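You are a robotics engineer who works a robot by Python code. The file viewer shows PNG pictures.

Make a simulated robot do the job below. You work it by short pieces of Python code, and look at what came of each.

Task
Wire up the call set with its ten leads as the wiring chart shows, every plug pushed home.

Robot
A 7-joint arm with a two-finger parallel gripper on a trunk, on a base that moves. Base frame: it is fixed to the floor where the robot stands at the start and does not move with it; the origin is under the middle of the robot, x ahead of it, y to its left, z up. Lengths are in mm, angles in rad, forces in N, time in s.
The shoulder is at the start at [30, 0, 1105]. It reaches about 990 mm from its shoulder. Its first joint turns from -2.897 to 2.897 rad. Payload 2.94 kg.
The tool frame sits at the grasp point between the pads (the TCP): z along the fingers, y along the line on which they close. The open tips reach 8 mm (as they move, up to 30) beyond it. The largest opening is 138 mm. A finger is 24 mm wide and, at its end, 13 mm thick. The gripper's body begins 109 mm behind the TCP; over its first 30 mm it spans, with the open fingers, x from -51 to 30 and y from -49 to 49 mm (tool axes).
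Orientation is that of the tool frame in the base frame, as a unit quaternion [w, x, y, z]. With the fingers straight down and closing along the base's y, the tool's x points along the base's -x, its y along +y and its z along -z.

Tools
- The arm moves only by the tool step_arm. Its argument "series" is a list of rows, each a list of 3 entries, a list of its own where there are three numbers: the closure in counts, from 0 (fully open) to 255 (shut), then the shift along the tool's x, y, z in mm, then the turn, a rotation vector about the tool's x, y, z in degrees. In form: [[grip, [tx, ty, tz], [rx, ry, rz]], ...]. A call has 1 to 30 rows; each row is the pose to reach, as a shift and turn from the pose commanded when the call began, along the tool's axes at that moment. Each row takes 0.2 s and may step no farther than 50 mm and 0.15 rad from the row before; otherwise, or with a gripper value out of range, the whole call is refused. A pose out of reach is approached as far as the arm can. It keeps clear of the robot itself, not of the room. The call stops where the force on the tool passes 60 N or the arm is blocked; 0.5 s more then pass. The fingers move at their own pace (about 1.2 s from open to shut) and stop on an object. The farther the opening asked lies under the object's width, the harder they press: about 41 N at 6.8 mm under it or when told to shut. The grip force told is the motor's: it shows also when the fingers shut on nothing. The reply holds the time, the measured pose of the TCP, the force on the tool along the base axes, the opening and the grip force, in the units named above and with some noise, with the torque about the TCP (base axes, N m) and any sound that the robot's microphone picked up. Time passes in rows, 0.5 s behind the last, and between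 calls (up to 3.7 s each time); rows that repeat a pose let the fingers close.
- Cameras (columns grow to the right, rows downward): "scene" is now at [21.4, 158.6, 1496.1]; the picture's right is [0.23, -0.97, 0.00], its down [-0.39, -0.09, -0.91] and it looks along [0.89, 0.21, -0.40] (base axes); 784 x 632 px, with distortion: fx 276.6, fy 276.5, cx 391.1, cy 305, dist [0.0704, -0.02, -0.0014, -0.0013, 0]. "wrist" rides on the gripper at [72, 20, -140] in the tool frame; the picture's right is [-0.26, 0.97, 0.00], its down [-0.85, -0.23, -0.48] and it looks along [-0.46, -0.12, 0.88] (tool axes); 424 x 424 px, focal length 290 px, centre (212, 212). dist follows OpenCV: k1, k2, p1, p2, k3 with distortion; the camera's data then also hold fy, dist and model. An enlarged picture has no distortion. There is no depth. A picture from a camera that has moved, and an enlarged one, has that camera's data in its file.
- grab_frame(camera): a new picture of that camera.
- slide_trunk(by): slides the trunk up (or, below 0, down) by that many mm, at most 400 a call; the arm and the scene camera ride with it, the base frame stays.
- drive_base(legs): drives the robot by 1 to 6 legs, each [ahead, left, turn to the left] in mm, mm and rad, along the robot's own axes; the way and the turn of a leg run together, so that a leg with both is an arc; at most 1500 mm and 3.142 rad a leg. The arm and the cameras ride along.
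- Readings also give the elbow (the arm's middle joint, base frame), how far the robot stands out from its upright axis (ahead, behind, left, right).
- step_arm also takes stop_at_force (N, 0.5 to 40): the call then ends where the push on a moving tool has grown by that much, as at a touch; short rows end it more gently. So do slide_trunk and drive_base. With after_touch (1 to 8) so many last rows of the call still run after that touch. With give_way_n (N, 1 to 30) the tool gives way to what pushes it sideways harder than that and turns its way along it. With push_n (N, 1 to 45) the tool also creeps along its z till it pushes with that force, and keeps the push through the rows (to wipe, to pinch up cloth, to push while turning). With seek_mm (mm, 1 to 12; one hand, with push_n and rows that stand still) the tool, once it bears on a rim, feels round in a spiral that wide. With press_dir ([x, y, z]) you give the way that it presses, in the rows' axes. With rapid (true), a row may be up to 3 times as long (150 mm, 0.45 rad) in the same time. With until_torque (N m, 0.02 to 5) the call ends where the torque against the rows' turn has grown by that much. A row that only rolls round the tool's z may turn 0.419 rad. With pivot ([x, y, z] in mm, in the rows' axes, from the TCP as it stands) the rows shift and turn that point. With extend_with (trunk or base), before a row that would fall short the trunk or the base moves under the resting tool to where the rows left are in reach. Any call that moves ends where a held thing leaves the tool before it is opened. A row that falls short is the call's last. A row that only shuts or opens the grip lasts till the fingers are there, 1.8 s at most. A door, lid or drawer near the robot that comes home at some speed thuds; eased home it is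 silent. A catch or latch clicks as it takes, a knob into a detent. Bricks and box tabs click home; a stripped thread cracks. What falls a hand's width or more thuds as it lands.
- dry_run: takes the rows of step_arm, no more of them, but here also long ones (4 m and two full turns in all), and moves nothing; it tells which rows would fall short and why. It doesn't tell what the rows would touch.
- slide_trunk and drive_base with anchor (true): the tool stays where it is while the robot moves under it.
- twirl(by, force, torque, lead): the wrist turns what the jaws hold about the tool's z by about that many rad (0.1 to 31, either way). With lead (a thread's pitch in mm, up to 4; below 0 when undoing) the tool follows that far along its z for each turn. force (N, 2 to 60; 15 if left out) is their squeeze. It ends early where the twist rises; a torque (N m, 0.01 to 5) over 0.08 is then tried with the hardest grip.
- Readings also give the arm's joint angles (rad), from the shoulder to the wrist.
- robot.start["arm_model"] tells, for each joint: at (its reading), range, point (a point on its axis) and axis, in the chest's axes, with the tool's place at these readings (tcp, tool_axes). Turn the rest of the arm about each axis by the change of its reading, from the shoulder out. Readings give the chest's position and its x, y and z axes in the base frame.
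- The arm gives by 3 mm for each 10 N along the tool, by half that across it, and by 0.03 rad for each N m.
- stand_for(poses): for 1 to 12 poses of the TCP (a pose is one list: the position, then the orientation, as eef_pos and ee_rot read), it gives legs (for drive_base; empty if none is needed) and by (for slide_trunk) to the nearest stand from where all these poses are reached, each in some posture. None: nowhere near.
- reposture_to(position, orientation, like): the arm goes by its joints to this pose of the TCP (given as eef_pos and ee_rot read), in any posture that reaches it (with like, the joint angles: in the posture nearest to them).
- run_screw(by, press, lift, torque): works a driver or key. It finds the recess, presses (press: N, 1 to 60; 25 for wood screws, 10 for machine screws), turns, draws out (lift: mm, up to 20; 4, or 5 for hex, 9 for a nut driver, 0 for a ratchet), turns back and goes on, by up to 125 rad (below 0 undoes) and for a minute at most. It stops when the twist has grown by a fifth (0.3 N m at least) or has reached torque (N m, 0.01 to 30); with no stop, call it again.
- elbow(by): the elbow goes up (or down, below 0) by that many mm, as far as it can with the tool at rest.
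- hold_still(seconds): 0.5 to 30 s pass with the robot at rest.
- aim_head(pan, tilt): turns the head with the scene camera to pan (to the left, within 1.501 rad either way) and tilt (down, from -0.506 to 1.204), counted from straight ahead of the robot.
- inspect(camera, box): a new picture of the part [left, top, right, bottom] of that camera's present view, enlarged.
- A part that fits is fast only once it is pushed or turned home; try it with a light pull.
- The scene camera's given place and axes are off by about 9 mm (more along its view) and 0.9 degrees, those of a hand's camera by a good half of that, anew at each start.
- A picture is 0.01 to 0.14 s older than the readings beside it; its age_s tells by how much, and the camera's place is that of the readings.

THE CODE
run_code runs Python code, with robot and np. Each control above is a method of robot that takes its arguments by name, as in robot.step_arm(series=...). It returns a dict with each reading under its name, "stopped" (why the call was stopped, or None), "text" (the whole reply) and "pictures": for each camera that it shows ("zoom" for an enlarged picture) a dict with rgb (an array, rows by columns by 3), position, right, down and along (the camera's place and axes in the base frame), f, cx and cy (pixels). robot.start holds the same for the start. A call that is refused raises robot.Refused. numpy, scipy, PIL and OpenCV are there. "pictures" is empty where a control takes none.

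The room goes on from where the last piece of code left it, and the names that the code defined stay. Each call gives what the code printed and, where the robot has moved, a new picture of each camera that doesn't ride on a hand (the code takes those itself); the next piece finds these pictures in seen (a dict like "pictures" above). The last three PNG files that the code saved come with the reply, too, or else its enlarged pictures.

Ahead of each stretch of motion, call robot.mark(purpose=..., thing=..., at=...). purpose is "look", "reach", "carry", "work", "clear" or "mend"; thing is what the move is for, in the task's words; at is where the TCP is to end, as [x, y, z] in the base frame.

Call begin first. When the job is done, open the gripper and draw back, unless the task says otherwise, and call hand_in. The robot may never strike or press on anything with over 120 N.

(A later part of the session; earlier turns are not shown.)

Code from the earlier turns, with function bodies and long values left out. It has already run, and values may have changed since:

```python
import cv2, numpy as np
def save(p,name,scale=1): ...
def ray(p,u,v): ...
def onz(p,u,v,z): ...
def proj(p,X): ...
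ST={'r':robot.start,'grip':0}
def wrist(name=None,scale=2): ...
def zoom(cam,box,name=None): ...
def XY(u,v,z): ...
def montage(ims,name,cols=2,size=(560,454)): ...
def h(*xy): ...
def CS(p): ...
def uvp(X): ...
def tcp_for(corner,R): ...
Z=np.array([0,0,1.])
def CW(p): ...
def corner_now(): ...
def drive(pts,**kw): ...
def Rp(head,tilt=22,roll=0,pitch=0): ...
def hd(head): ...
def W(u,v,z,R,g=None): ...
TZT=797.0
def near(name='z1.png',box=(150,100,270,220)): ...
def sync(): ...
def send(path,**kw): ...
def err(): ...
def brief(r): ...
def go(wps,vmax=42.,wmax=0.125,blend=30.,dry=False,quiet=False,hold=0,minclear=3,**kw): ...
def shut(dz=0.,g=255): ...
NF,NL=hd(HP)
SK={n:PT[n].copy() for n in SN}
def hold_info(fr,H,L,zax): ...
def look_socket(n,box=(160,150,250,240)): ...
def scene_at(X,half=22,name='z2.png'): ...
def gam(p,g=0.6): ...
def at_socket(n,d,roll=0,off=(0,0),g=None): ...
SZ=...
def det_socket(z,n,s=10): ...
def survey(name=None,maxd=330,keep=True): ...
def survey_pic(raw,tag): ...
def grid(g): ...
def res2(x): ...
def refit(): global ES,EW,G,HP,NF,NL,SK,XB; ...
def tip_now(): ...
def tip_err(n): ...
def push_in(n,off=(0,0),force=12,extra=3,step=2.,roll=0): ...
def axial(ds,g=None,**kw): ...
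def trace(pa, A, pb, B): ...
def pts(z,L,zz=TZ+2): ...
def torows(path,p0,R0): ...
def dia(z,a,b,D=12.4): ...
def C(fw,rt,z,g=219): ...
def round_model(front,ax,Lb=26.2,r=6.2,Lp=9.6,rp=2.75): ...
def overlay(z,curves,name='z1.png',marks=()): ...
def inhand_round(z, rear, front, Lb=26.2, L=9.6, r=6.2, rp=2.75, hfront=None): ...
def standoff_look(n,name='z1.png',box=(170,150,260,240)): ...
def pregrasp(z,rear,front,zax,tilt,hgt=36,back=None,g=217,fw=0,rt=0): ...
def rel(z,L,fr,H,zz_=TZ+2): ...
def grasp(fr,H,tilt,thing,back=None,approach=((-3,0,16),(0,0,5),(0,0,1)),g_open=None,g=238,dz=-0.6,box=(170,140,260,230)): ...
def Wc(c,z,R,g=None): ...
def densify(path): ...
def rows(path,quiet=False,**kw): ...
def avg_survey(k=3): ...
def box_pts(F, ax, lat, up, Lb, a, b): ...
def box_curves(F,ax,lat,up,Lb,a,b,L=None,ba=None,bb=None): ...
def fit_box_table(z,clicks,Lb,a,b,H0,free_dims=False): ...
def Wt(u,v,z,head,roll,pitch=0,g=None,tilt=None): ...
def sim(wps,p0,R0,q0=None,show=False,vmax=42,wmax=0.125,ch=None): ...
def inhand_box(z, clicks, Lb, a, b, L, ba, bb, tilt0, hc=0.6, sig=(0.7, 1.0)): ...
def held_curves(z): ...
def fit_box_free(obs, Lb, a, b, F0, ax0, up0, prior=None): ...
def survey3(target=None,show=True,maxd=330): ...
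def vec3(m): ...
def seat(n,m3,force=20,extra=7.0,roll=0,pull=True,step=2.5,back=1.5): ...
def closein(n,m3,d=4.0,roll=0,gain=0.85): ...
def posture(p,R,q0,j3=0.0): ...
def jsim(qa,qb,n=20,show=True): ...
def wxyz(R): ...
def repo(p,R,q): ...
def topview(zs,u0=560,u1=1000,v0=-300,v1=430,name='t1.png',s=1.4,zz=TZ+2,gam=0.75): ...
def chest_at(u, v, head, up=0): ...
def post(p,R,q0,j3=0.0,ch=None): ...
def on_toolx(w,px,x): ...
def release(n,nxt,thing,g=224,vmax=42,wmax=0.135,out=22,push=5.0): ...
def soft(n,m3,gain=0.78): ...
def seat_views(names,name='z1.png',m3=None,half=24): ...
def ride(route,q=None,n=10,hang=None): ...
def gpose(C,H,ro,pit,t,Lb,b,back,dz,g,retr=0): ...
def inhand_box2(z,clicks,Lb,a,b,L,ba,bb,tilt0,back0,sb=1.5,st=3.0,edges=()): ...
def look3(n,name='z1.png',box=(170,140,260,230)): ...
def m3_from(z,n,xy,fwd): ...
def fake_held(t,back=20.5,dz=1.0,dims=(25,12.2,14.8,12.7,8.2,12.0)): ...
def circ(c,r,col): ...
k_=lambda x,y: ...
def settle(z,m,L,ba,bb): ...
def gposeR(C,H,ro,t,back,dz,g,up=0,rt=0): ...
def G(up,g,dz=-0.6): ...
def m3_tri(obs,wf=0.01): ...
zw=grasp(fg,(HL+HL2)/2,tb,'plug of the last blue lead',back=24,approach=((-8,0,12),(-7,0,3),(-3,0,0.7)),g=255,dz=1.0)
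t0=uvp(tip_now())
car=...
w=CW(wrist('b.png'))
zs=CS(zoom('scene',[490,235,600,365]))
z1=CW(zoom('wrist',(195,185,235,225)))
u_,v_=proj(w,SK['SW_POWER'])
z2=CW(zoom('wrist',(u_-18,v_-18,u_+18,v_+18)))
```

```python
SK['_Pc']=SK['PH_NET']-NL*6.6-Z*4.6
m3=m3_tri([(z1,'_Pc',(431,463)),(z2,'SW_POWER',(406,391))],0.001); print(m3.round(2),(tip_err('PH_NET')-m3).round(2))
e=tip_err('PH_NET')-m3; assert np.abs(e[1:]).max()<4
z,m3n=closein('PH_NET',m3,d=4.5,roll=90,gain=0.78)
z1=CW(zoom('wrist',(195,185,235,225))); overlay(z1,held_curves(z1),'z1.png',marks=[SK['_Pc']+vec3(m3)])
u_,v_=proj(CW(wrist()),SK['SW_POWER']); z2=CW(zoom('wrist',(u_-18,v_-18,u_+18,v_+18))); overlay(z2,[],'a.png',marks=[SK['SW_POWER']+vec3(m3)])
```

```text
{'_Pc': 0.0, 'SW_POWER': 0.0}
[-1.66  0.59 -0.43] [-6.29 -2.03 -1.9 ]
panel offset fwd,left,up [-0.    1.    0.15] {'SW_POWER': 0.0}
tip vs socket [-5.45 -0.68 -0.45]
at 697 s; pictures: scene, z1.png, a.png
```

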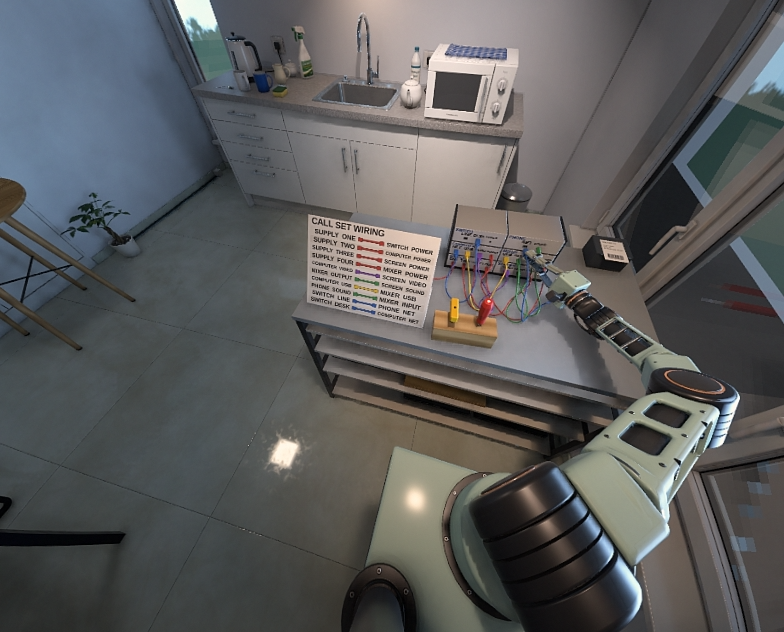

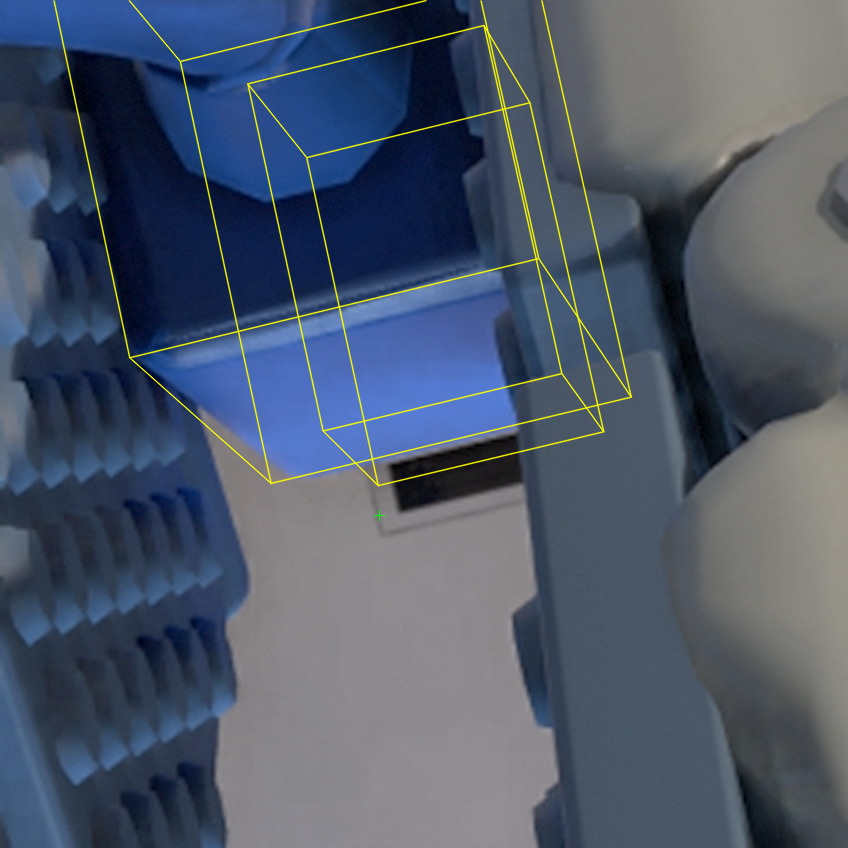

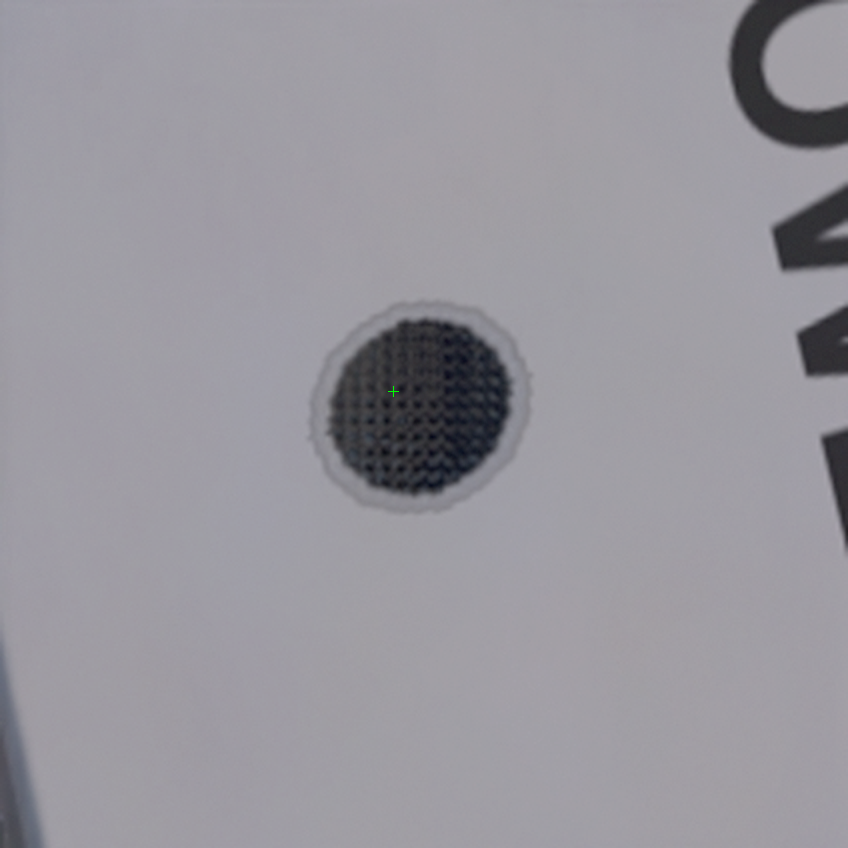

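```python
m3=m3_tri([(z1,'_Pc',(399,512)),(z2,'SW_POWER',(420,407))],0.001); e=tip_err('PH_NET')-m3; print(m3.round(2),e.round(2)); assert np.abs(e[1:]).max()<1.3
ok=seat('PH_NET',soft('PH_NET',m3,0.7),force=24,extra=8.5,roll=90,back=2.0)
z=CW(zoom('wrist',(170,140,260,230))); overlay(z,held_curves(z),'z1.png'); w=CW(wrist('b.png'))
zs=CS(zoom('scene',[490,235,600,365])); save(zs,'a.png')
```

```text
{'_Pc': 0.04, 'SW_POWER': 0.04}
[-0.21  0.78  0.18] [-5.24 -0.46 -0.48]
t 699.4 F uvz [17.   1.6 -0.8] T [-0.03, -0.02, 0.1] open 13.0 gf 41.3 J [0.812, 1.792, 0.998, 0.735, 0.778, 0.92, -0.716] stopped None
   >> heard: snap
pushed: tip [13.4   1.39 -0.75] SNAP
t 700.4 F uvz [-4.5  1.1 -1.3] T [0.01, -0.02, -0.21] open 12.3 gf 40.7 J [0.843, 1.78, 1.009, 0.806, 0.791, 0.873, -0.754] stopped None
pulled: tip [13.11  0.08 -0.36] force along 4.4
at 700 s; pictures: scene, z1.png, b.png, a.png
```

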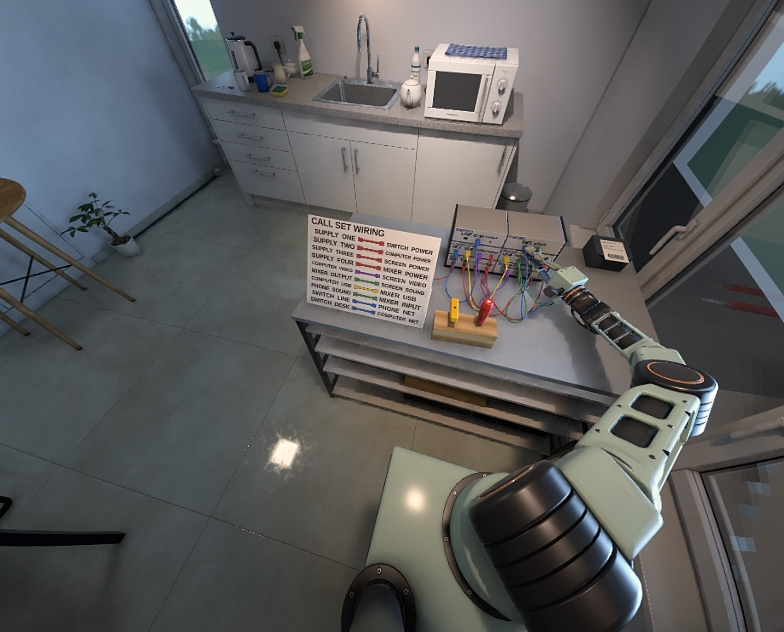

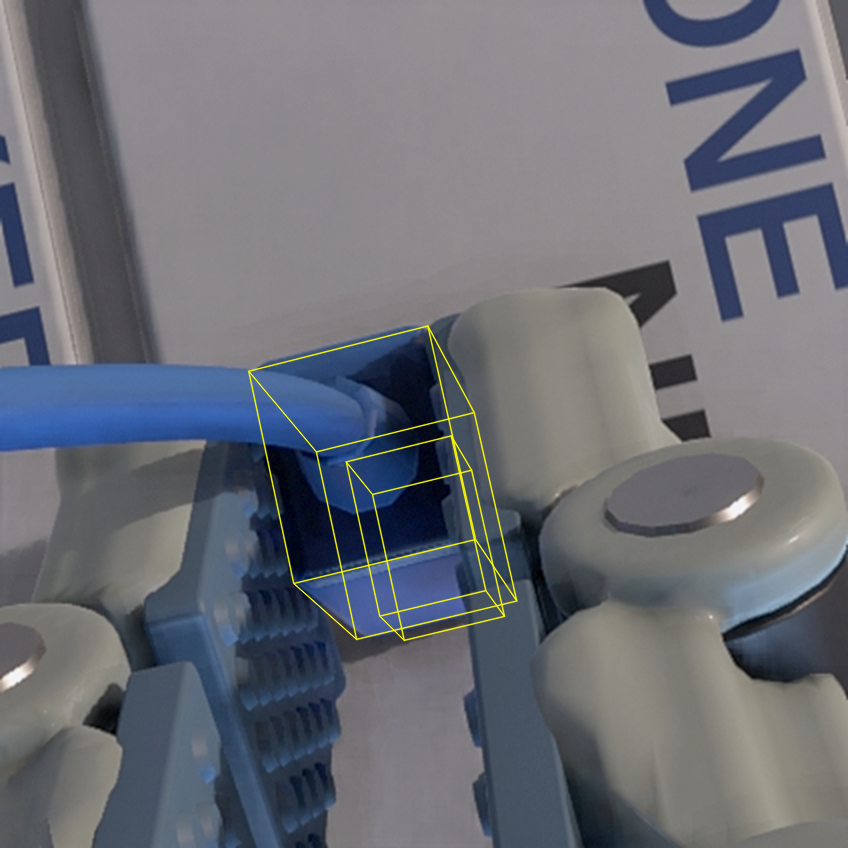

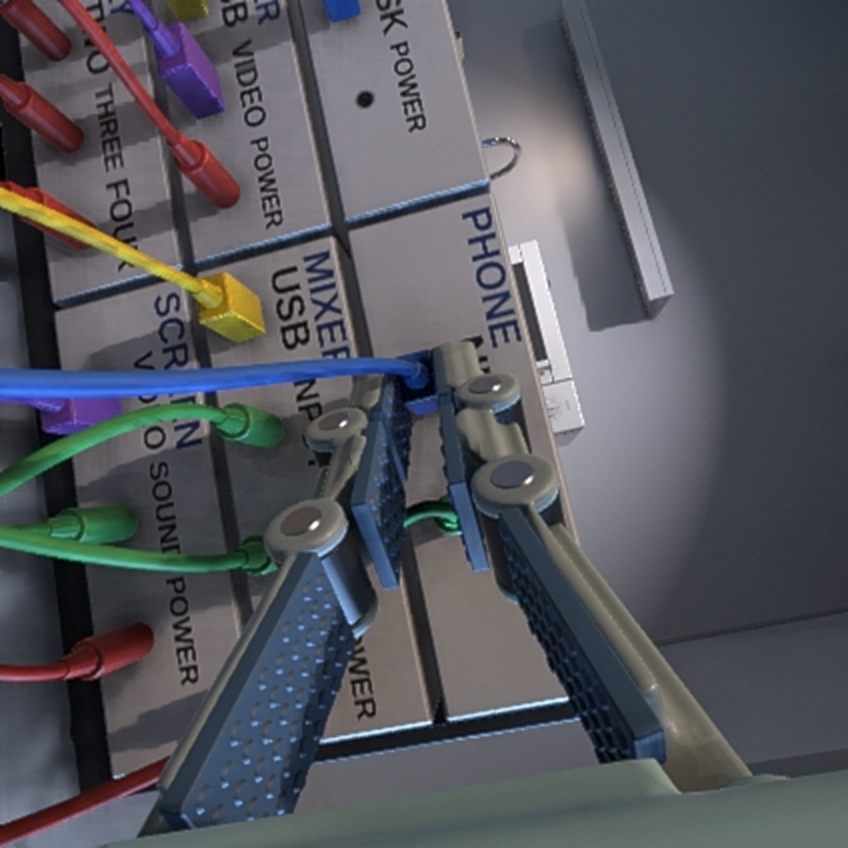

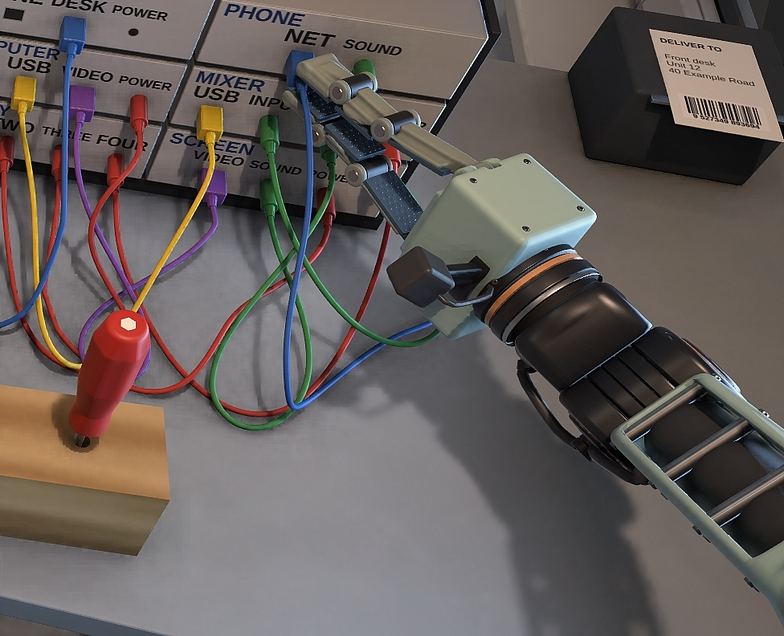

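```python
nxt=[W(665,-8,1000,Rp(181,52,80),218),W(700,70,1000,Rp(175,46,35),215),W(712,118,930,Rp(168,44,0),212)]
pc,Rc=ST['cmd']; print(sim(nxt,pc-Rc.apply([0,0,16]),Rc,show=3))
r=release('PH_NET',nxt,'free end of the last blue lead',g=222,push=7.5,out=16)
w=CW(wrist('b.png')); zs=CS(zoom('scene',[490,235,600,365])); save(zs,'a.png')
```

```text
0 [ 0.95  1.7   0.99  0.97  0.77  0.82 -0.8 ] elbow [1179.  143. 1161.] wrist [876. 176. 986.]
3 [ 1.06  1.43  0.93  1.24  0.69  0.61 -0.87] elbow [1209.  172. 1256.] wrist [ 902.  196. 1087.]
6 [ 1.06  1.21  0.84  1.38  0.6   0.43 -0.91] elbow [1218.  160. 1332.] wrist [ 915.  186. 1156.]
9 [ 0.96  1.05  0.7   1.51  0.52  0.17 -0.92] elbow [1204.  125. 1383.] wrist [ 918.  144. 1180.]
12 [ 0.71  0.96  0.42  1.59  0.52 -0.1  -0.9 ] elbow [1161.   63. 1406.] wrist [ 910.   85. 1160.]
{'n': 14, 'lim': 0.36, 'dq': 0.14, 'tot': 4.3, 'em': 0.0, 'cl': {}, 'q': array([ 0.66,  0.96,  0.37,  1.59,  0.54, -0.14, -0.9 ]), 'elbow': array([1154.,   51., 1407.])}
rows 20 clear {'stack': (30, 'finger', 0)} limit margin 0.27 ikerr 0.000 q end [ 0.66  0.96  0.37  1.59  0.54 -0.14 -0.9 ] elbow [1153.5   51.3 1407. ]
t 705.4 F uvz [-0.4 -0.5  1. ] T [0.0, 0.03, -0.02] open 22.8 gf 0.0 J [0.649, 0.956, 0.363, 1.585, 0.52, -0.133, -0.869] stopped None
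(array([-2.4,  0.4, -1.3]), array([-0.06, -0.09,  0.21]))
at 705 s; pictures: scene, b.png, a.png
```

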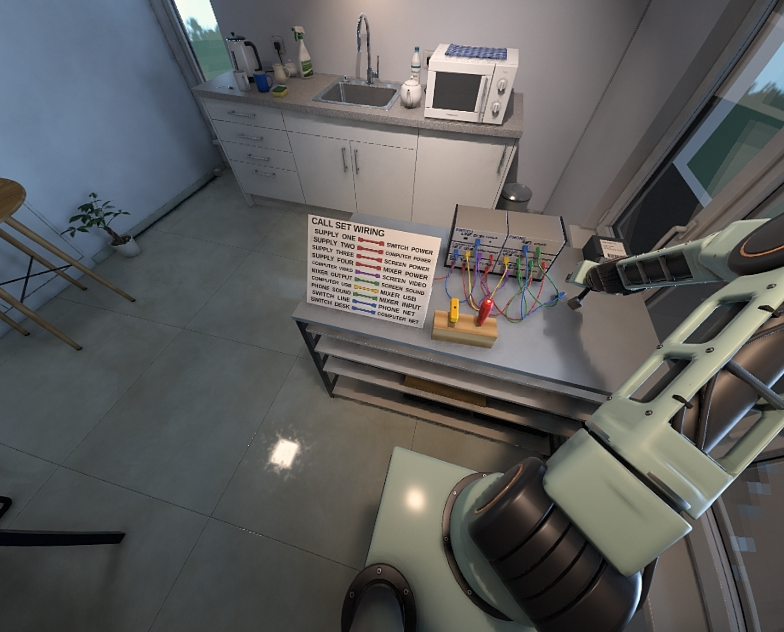

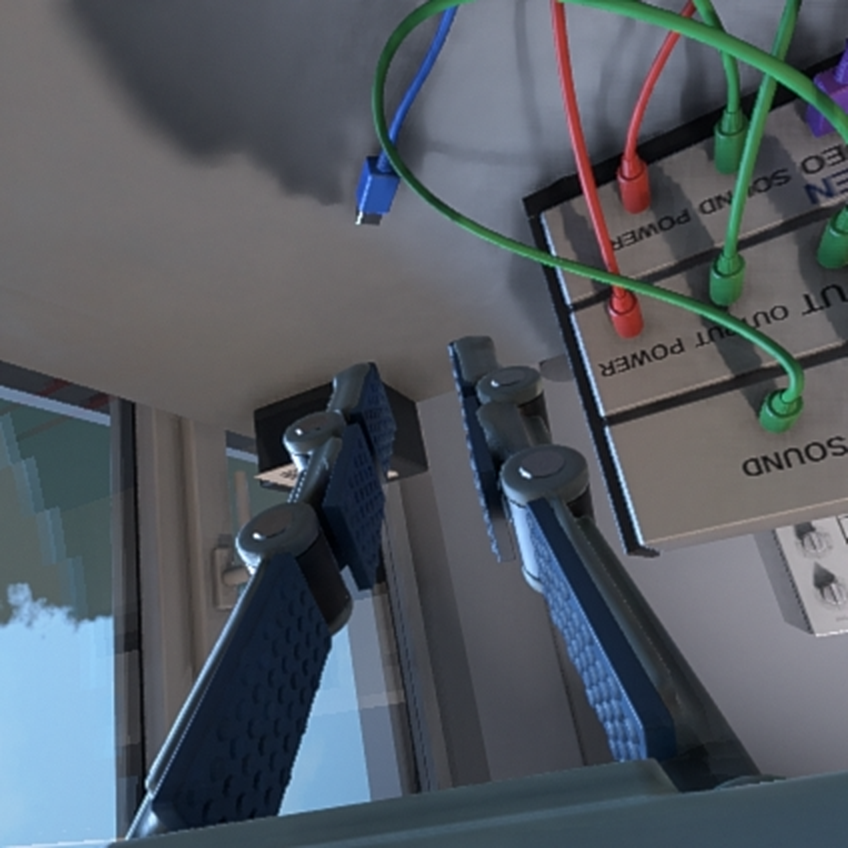

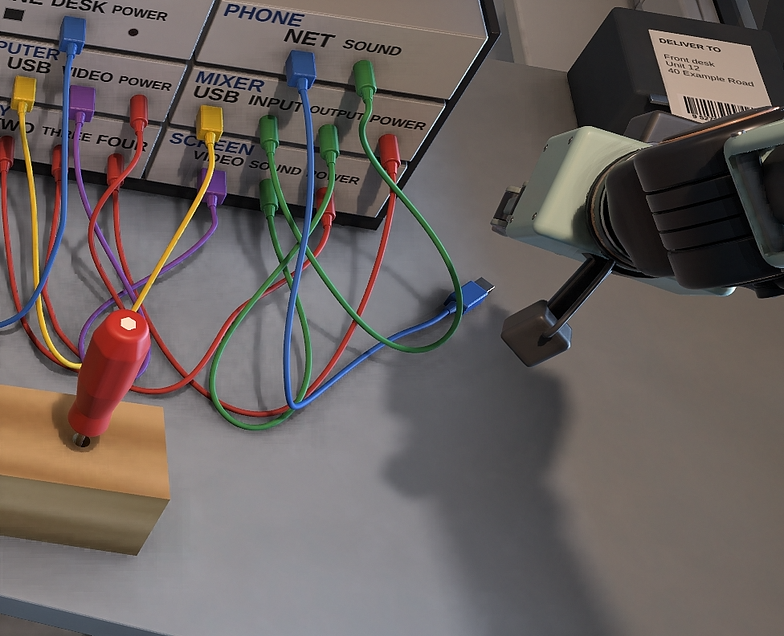

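```python
zB=CW(zoom('wrist',(162,66,214,118))); montage([zB],'z1.png',1,(848,848))
gs=np.array([(366,100),(362,130),(375,160),(400,190),(425,222),(448,262),(460,300),(457,330),(440,346),(420,351),(390,344),(360,324),(330,290),(300,240),(280,190)],float)
gw=np.array([(795,392),(790,360),(750,332),(680,302),(600,277),(520,248),(450,215),(405,175),(382,130),(378,85),(395,38),(425,12),(460,0),(580,2),(650,15),(720,40),(790,75),(847,125)],float)
from scipy.interpolate import interp1d
def dens(P,n=400):
    s=np.r_[0,np.cumsum(np.linalg.norm(np.diff(P,axis=0),axis=1))]; return interp1d(s,P,axis=0,kind='cubic')(np.linspace(0,s[-1],n))
GW=dens(gw); Rw=[ray(w,*h(*p)) for p in GW]; loop=[]; j0=0
for p in gs:
    o,d=ray(zs,*p); d=d/np.linalg.norm(d); ds=[]
    for (o2,d2) in Rw:
        n=np.cross(d,d2); ds.append((o2-o)@n/np.linalg.norm(n))
    ds=np.array(ds); idx=np.where(np.sign(ds[1:])!=np.sign(ds[:-1]))[0]; c=[]
    for j in idx:
        o2,d2=Rw[j]; t=np.linalg.lstsq(np.c_[d,-d2],o2-o,rcond=None)[0][0]; c.append(uvp(o+d*t).round().tolist())
    print(p,c)
```

```text
[366. 100.] []
[362. 130.] [[657.0, 10.0, 950.0]]
[375. 160.] [[663.0, 26.0, 932.0]]
[400. 190.] [[694.0, 38.0, 937.0]]
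[425. 222.] [[696.0, 63.0, 915.0]]
[448. 262.] [[686.0, 97.0, 875.0]]
[460. 300.] [[708.0, 109.0, 862.0], [824.0, 48.0, 975.0]]
[457. 330.] [[737.0, 104.0, 862.0], [807.0, 67.0, 933.0]]
[440. 346.] []
[420. 351.] []
[390. 344.] [[575.0, 152.0, 665.0], [722.0, 80.0, 819.0]]
[360. 324.] [[337.0, 229.0, 436.0], [719.0, 55.0, 830.0]]
[330. 290.] [[-29.0, 332.0, 113.0], [715.0, 25.0, 853.0]]
[300. 240.] [[-611.0, 472.0, -349.0], [700.0, -5.0, 880.0]]
[280. 190.] [[-1082.0, 548.0, -651.0]]
at 705 s; pictures: z1.png
```

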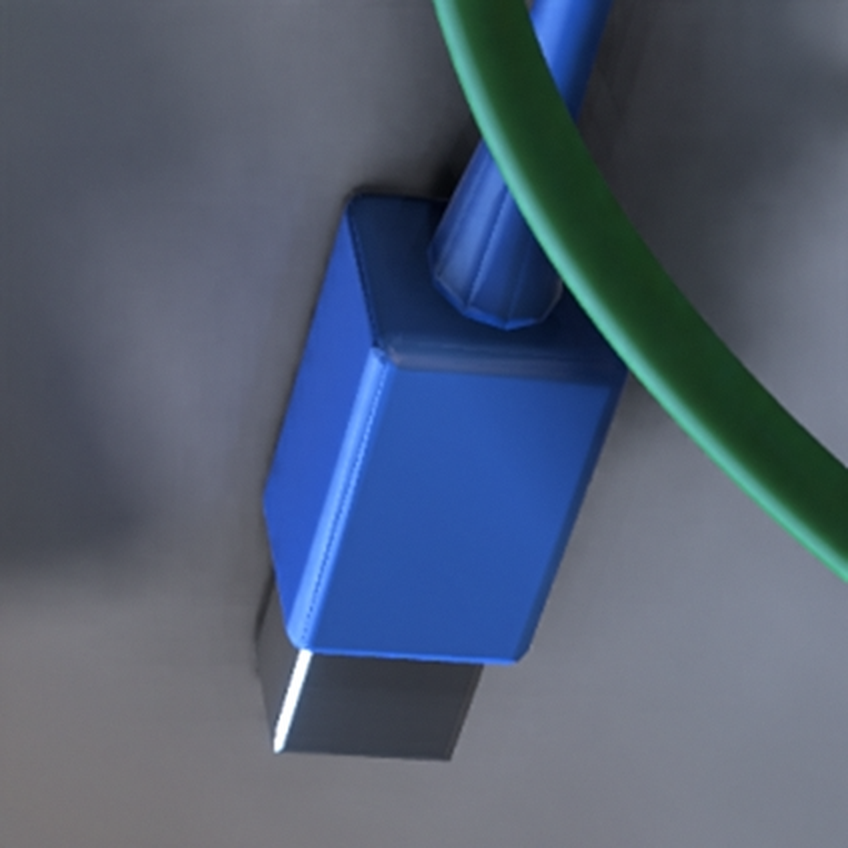

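```python
cw={'rtr':h(378,350),'rtl':h(632,370),'ftr':h(289,652),'ftl':h(523,667),'rbr':h(349,190),'fbr':h(262,500)}
f_,l_=hd(140)
for a_,b_ in ((12.2,14.7),(14.7,12.2)):
    m=fit_box_free([(zB,cw)],25,a_,b_,XY(640,150,805),f_,Z)
FB,HBb,pB,rB=settle(zB,m,12.4,11.5,8.1)
overlay(zB,box_curves(*m,12.4,12,8.1),'z1.png')
# the loop's right part, from its shadow-free rays at several heights
for zz in (820,840,860,880): print(zz,[uvp(onz(w,*h(*p),zz))[:2].round().tolist() for p in [(450,215),(405,175),(378,95),(425,12)]],[uvp(onz(zs,*p,zz))[:2].round().tolist() for p in [(448,262),(461,310),(420,351)]])
print(uvp(w['position']))
```

```text
front [632.3 150.3 801.6] ax [-0.76  0.65  0.06] up [ 0.02 -0.06  1.  ] rms 8.9
front [634.7 149.  803.9] ax [-0.76  0.65  0.01] up [ 0.01 -0.01  1.  ] rms 1.5
k 0.997 front [635.3 148.7 804.5] head 139.3 pitch 0.8 roll -0.1
820 [[623.0, 114.0], [661.0, 122.0], [704.0, 113.0], [724.0, 86.0]] [[628.0, 126.0], [675.0, 131.0], [723.0, 100.0]]
840 [[649.0, 109.0], [683.0, 116.0], [721.0, 108.0], [739.0, 83.0]] [[649.0, 115.0], [695.0, 120.0], [742.0, 90.0]]
860 [[675.0, 103.0], [704.0, 110.0], [738.0, 103.0], [754.0, 81.0]] [[671.0, 105.0], [715.0, 110.0], [761.0, 80.0]]
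880 [[700.0, 98.0], [726.0, 104.0], [756.0, 98.0], [769.0, 79.0]] [[692.0, 94.0], [736.0, 99.0], [780.0, 70.0]]
[ 864.3   65.3 1006.8]
at 705 s; pictures: z1.png
```

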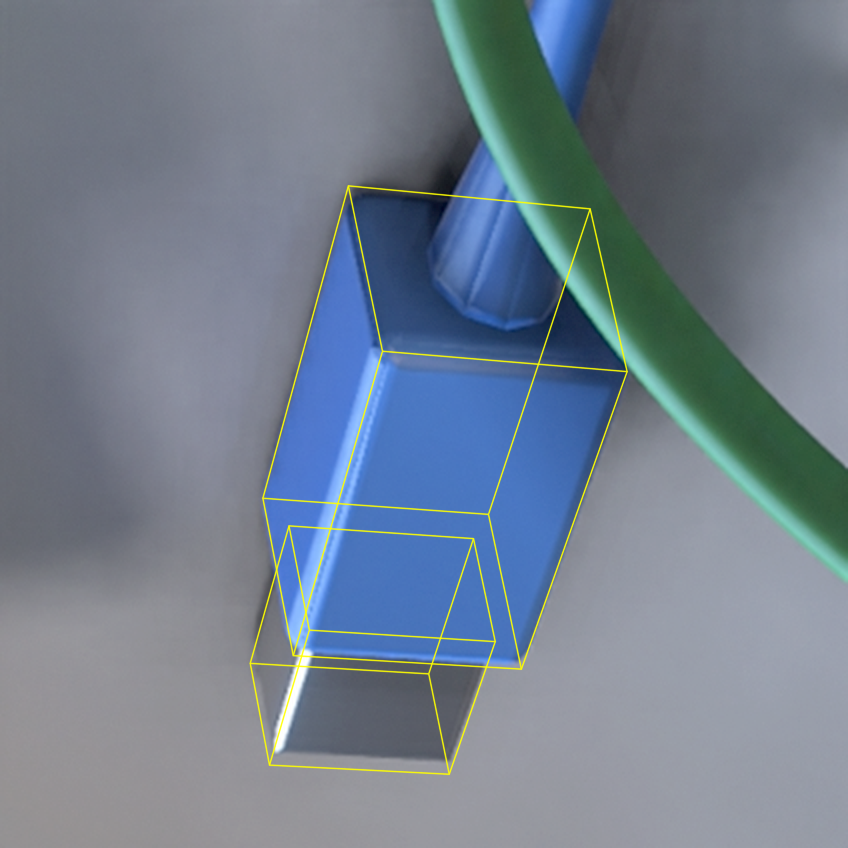

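```python
tB=15; fB_,lB_=hd(HBb+3); R=Rp(HBb+3,tB); c=FB-hd(HBb)[0]*12.5-fB_*13.3; c[2]=TZT+30; pre=(tcp_for(c+fB_*3,R),R,208)
wps=[W(660,160,905,Rp(150,22),208),pre]
print(sim(wps,*ST['cmd'],show=2))
robot.mark(purpose='reach',thing='free end of the last blue lead',at=list(tcp_for(c-Z*30,R)))
r=go(wps,vmax=34,wmax=0.11,hold=1); print(err())
zB=near('z1.png',(160,105,260,205)); w=CW(wrist('b.png'))
```

```text
0 [ 0.53  0.95  0.21  1.52  0.62 -0.04 -0.85] elbow [1136.   21. 1408.] wrist [ 892.   78. 1161.]
2 [ 0.14  1.1  -0.42  1.19  0.8   0.42 -0.5 ] elbow [1079.  -71. 1360.] wrist [ 824.   89. 1178.]
4 [ 0.17  1.4  -0.68  0.58  0.71  0.9  -0.01] elbow [1058.  -50. 1257.] wrist [ 751.  104. 1183.]
6 [ 0.3   1.69 -0.79  0.03  0.69  1.17  0.34] elbow [1077.   -4. 1157.] wrist [ 736.   80. 1130.]
{'n': 8, 'lim': 0.0, 'dq': 0.55, 'tot': 7.3, 'em': 0.145, 'cl': {'stack': (32, 'palm', 7)}, 'q': array([ 0.29,  1.71, -0.81,  0.03,  0.72,  1.18,  0.38]), 'elbow': array([1077.,   -7., 1151.])}
rows 10 clear {'stack': (32, 'palm', 8), 'table': (56, 'finger', 8)} limit margin 0.38 ikerr 0.134 q end [ 0.12  1.55 -0.79  0.51  0.79  1.    0.19] elbow [1054.   -65.5 1207.4]
Traceback (most recent call last):
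  File "code310", line 5, in <module>
    r=go(wps,vmax=34,wmax=0.11,hold=1); print(err())
  File "code54", line 26, in go
    if 'every row is in reach' not in txt: raise RuntimeError(txt)
                                           ^^^^^^^^^^^^^^^^^^^^^^^
RuntimeError: would fall short: row 7, 8, 9, 10 (row 7: the arm is stretched; short by 22.0 mm and 0.052 rad; no clear posture reaches the last pose from here; it does with the base 100.0 mm ahead and 0.0 to the left; it does with the tool turned by [-0.227, 0.454, 0.087] rad about the base axes; with extend_with the robot looks for a place from which the rows are in reach)
at 705 s; pictures: scene
```

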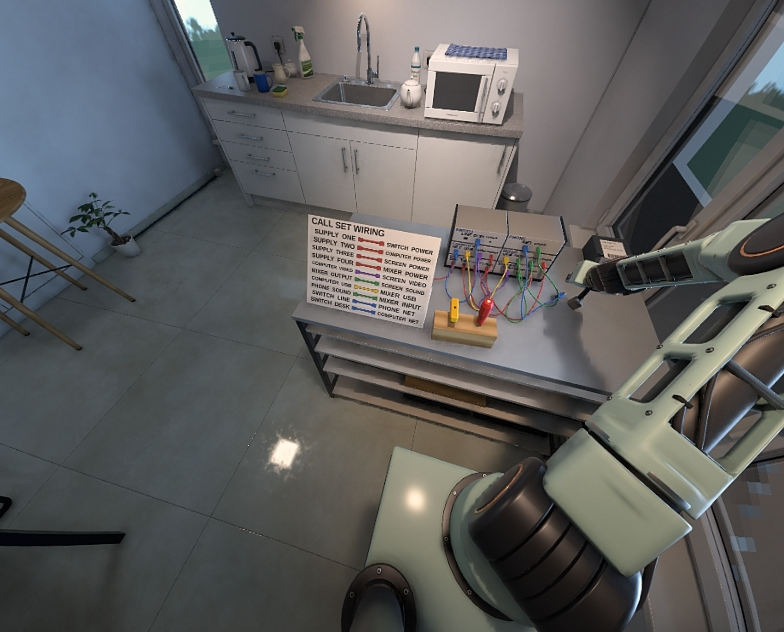

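```python
wps=[W(768,158,905,Rp(145,16),208)]
o=sim(wps,*ST['cmd'],wmax=0.11); print(o); tr=ride([(1325,-126,180.5)],q=o['q'])
robot.mark(purpose='reach',thing='free end of the last blue lead',at=list(tcp_for(c-Z*30,R)))
r=go(wps,vmax=34,wmax=0.11)
r=drive([(1326,-126,180.5)]); sync(); print(uvp(corner_now()))
w=CW(wrist('b.png')); c_=proj(w,FB-hd(HBb)[0]*8); zB=CW(zoom('wrist',(c_[0]-32,c_[1]-32,c_[0]+32,c_[1]+32))); montage([zB],'z1.png',1,(848,848))
```

```text
{'n': 7, 'lim': 0.93, 'dq': 0.26, 'tot': 4.2, 'em': 0.0, 'cl': {}, 'q': array([ 0.09,  1.13, -0.61,  1.15,  0.7 ,  0.77, -0.16]), 'elbow': array([1075.,  -80., 1352.])}
end [1325. -126.] tool [652.0, 153.0]
{'chart': 333, 'stack': 52, 'block': 219, 'red': 180, 'yel': 276, 'printer': 171, 'window': 257, 'table': 135, 'base-table': 53}
rows 7 clear {} limit margin 0.93 ikerr 0.000 q end [ 0.09  1.13 -0.61  1.15  0.69  0.77 -0.16] elbow [1074.8  -80.1 1351.5]
t 707.6 F uvz [-0.3 -0.6  0. ] T [0.03, 0.0, 0.01] open 27.9 gf 0.1 J [0.113, 1.119, -0.56, 1.15, 0.635, 0.749, -0.131] stopped None
t 709.1 F uvz [-0.4  0.8 -0.3] T [0.0, -0.02, 0.01] open 24.8 gf 0.1 J [0.113, 1.119, -0.56, 1.15, 0.635, 0.749, -0.131] stopped None
[1327.3 -126.1 -179.9] [703.0, 283.0, 283.0, 329.0]
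[651.  158.1 903.5]
at 709 s; pictures: scene, b.png, z1.png
```

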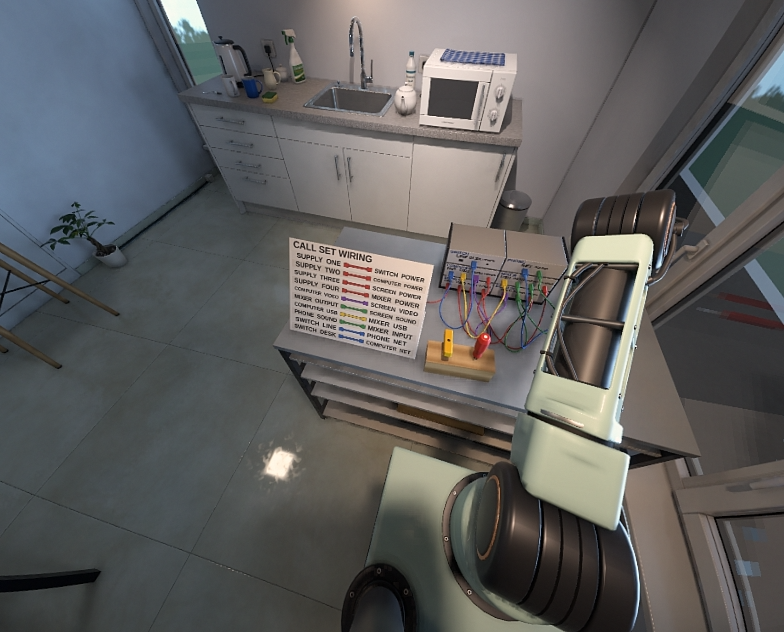

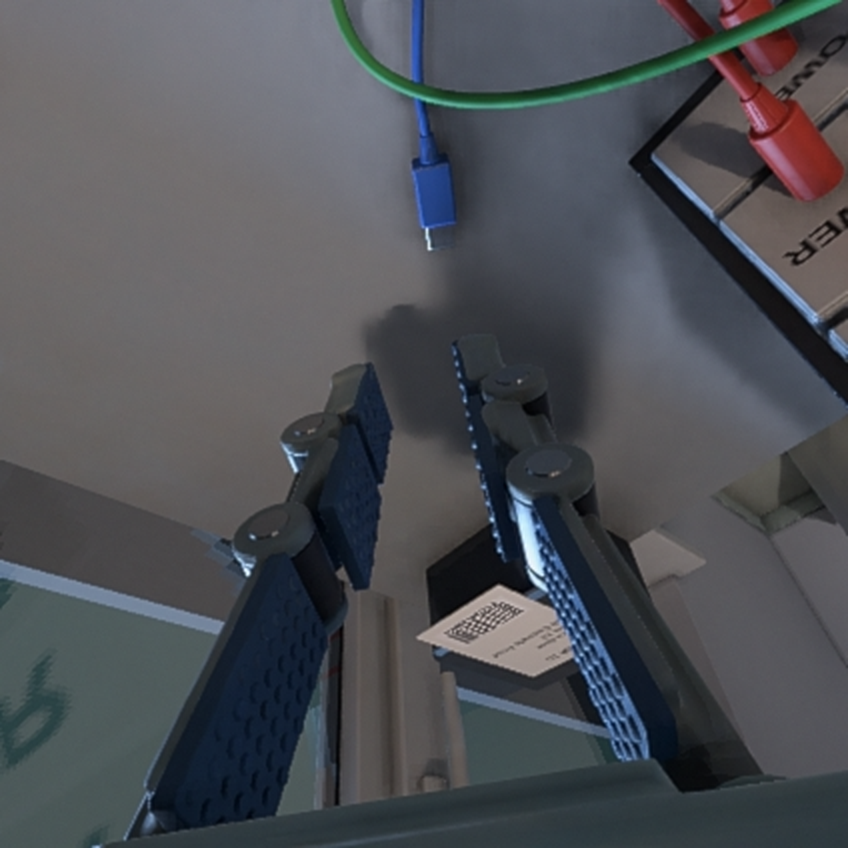

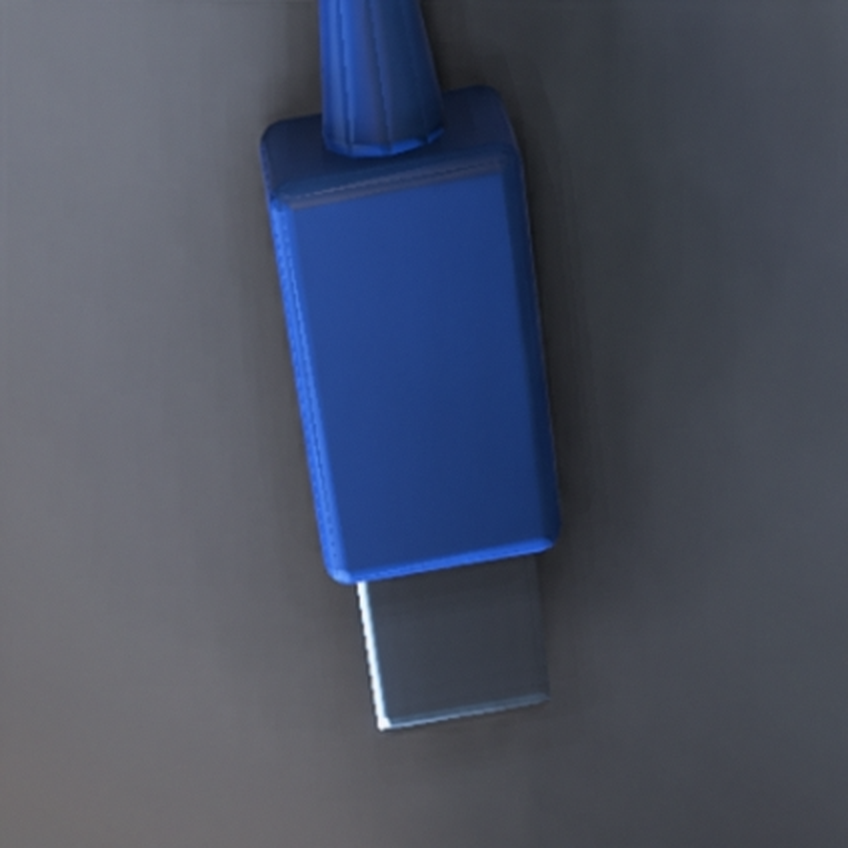

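```python
cB={'rtr':(268,197),'rtl':(521,146),'ftr':(330,589),'ftl':(562,548),'rbr':(258,124),'rbl':(498,81)}
FB,HBb,mB=fit_box_table(zB,cB,25,14.7,12.2,139)
f_,l_=hd(HBb)
for zz in (840,860,880): X=onz(w,*h(470,100),zz); print(zz,uvp(X).round(),'behind front',round(float(-(X-FB)@f_)),'finger rear edge',round(25.5+(zz-797)*np.tan(np.radians(15))))
zw=grasp(FB,HBb+2,15,'free end of the last blue lead',back=25.6,approach=((7,-3,24),(3,0,8),(0,0,1.5)),g=255,dz=0.6)
```

```text
front [636.5 147.9 806. ] head 139.3 dz 1.9 dims [25.  14.7 12.2] rms 3.9
840 [668. 102. 840.] behind front 54 finger rear edge 37
860 [674. 100. 860.] behind front 60 finger rear edge 42
880 [680.  98. 880.] behind front 65 finger rear edge 48
t 712.0 F uvz [ 0.5 -0.4  0.4] T [0.01, 0.02, 0.02] open 15.6 gf 40.8 J [0.096, 1.29, -0.511, 1.131, 0.668, 0.614, -0.038] stopped None
   >> mean force: [-0.15, -0.14, 0.88]
corner [657.6 132.6 798.7] want [656.5 131.8 797.6] (array([1.1, 0.7, 1.1]), array([ 0.1 , -0.11, -0.09]))
at 712 s; pictures: scene, z1.png
```

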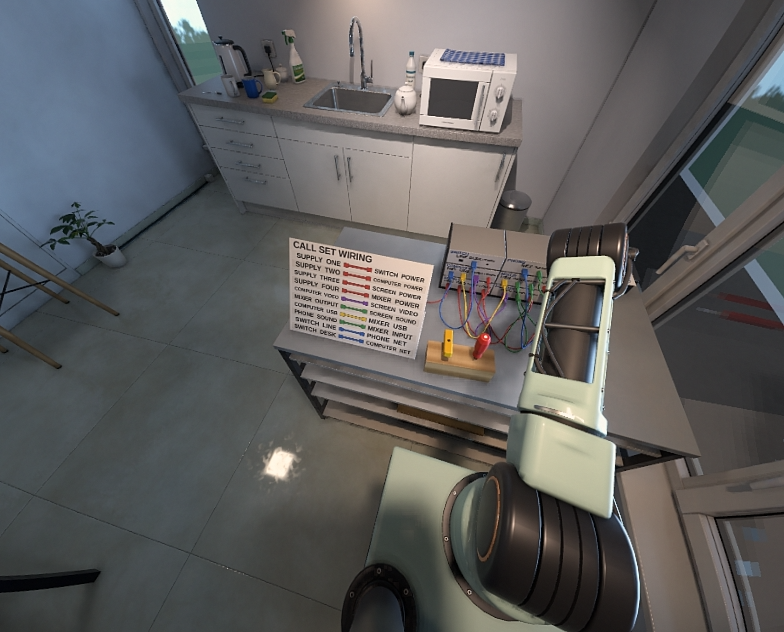

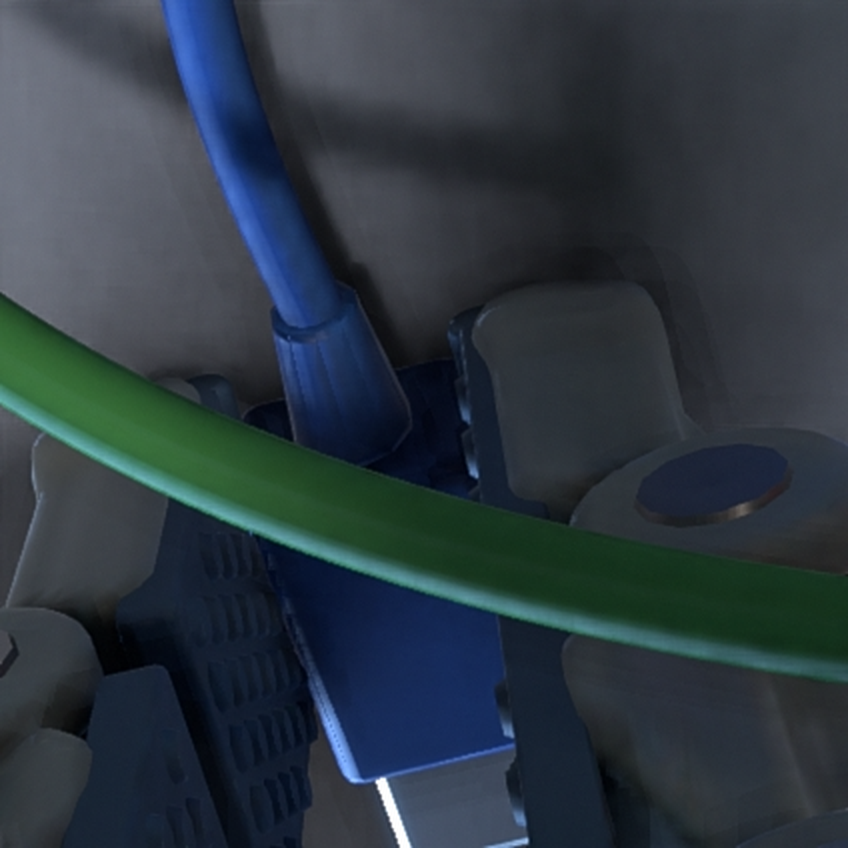

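```python
inhand_box2(zw,{'rbr':(243,410),'rbl':(460,355),'ftr':(352,785)},25,14.8,12.2,12.4,12.0,8.1,15,27.5,sb=1.5,st=0.7,edges=[('ftr','ftl',(510,747))])
sync(); t0=uvp(tip_now()); print(t0)
car=[Wt(t0[0]-4,t0[1]+36,t0[2]+14,138,0),Wt(705,240,840,128,0),Wt(790,190,905,135,0),Wt(775,30,1010,160,0),Wt(680,-170,1025,180,0),at_socket('SW_LINE',24,off=(0,40)),at_socket('SW_LINE',13,off=(0,10)),at_socket('SW_LINE',9)]
o=sim(car,*ST['cmd']); print(o); assert o['lim']>0.1 and o['dq']<0.35
robot.mark(purpose='carry',thing='blue plug to SWITCH LINE',at=list(car[-1][0]))
r=go(car,vmax=38,hold=2); print(err())
z,m3=look3('SW_LINE',box=(170,155,270,255)); w=CW(wrist('b.png'))
zs=CS(zoom('scene',[440,245,580,375])); save(zs,'a.png')
```

```text
front in tool [-17.25  -0.02  32.23] tilt 15.3 corner behind front 28.8, above bottom 0.5 res [ 0.6 -0.7 -0.7 -0.2 -0.1  0.  -0.6  0.9  0.5 -0.1]
[625.4 158.4 804.2]
{'n': 20, 'lim': 0.56, 'dq': 0.17, 'tot': 5.2, 'em': 0.0, 'cl': {'chart': (42, 'cam', 19), 'stack': (43, 'palm', 0)}, 'q': array([-0.42,  0.85, -0.39,  1.46,  0.43,  0.64, -0.17]), 'elbow': array([1022., -237., 1438.])}
rows 24 clear {'chart': (42, 'cam', 21), 'stack': (32, 'finger', 21), 'table': (34, 'finger', 0)} limit margin 0.56 ikerr 0.000 q end [-0.42  0.85 -0.39  1.46  0.43  0.64 -0.17] elbow [1022.1 -236.9 1438. ]
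t 717.1 F uvz [-0.4  0.  -0.3] T [-0.02, 0.0, 0.02] open 15.6 gf 40.5 J [-0.415, 0.852, -0.386, 1.463, 0.429, 0.632, -0.166] stopped None
   >> mean force: [-0.22, -0.07, -0.47]
(array([-1.5,  1.8, -1.6]), array([-0.07, -0.29,  0.11]))
panel offset fwd,left,up [ 0.   -1.8  -2.55] {'SW_POWER': 0.0}
tip vs socket [-7.42 -0.03  1.14]
at 717 s; pictures: scene, z1.png, b.png, a.png
```

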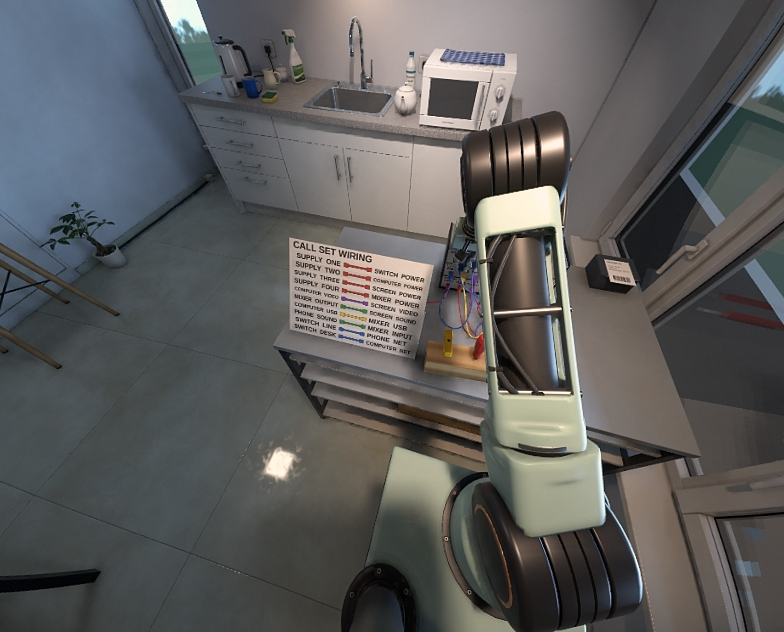

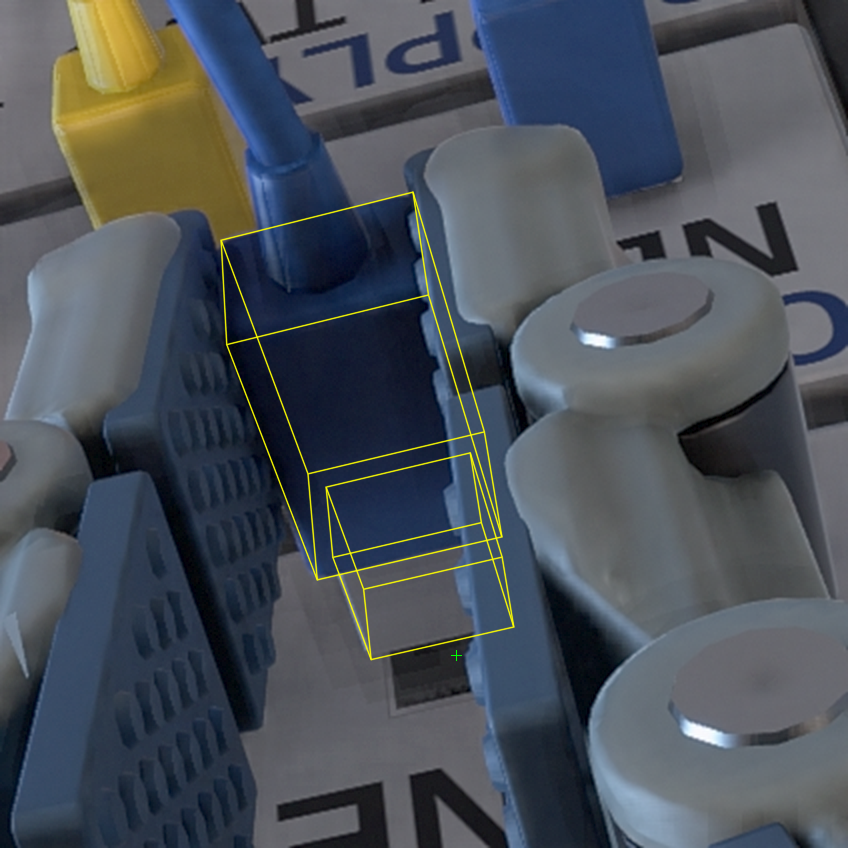

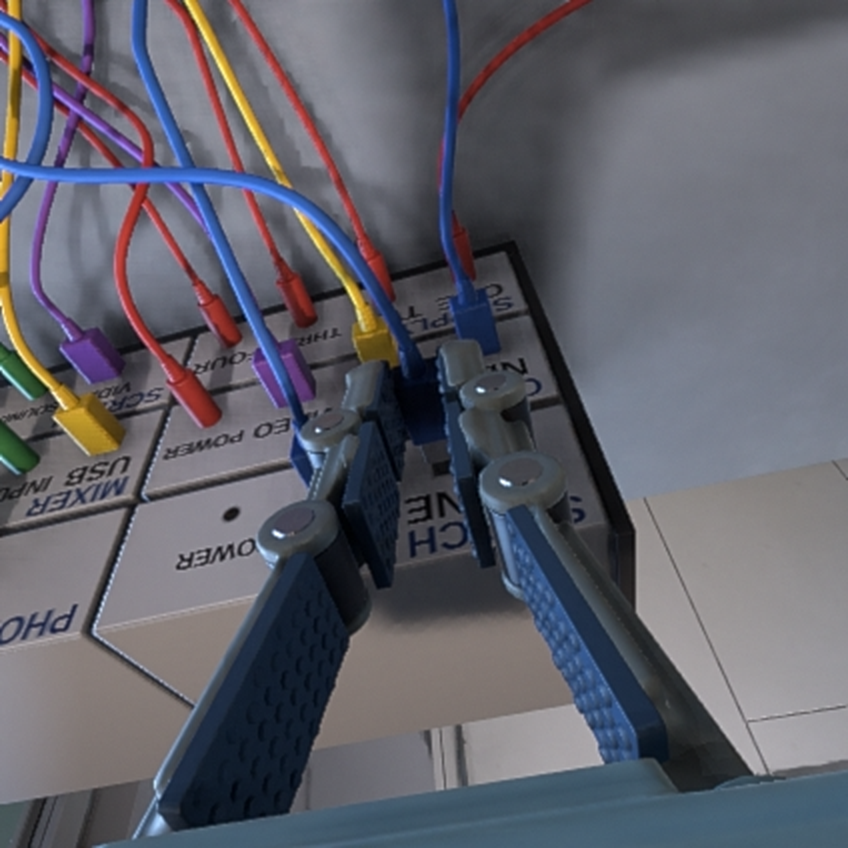

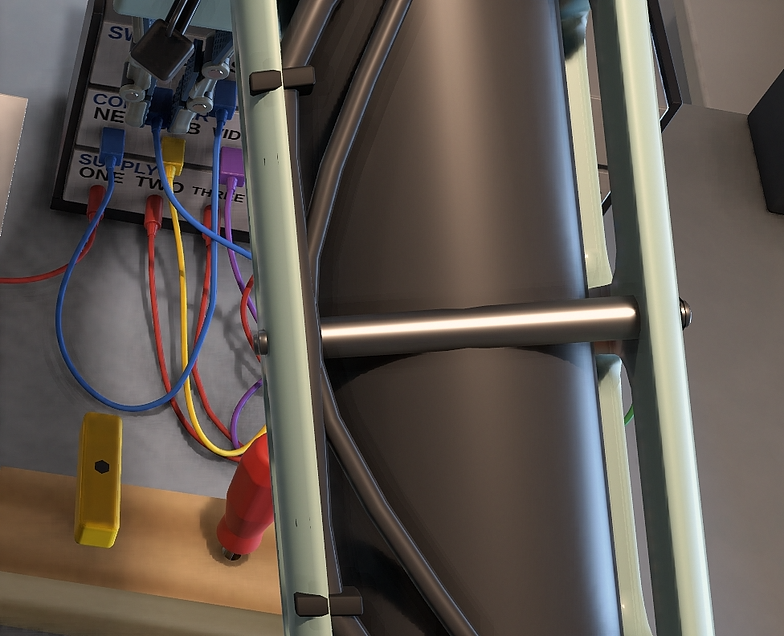

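```python
z1=CW(zoom('wrist',(200,212,240,252))); overlay(z1,held_curves(z1),'z1.png')
u_,v_=proj(w,SK['SW_POWER']); z2=CW(zoom('wrist',(u_-18,v_-18,u_+18,v_+18))); overlay(z2,[],'a.png',marks=[SK['SW_POWER']])
```

```text
at 717 s; pictures: z1.png, a.png
```

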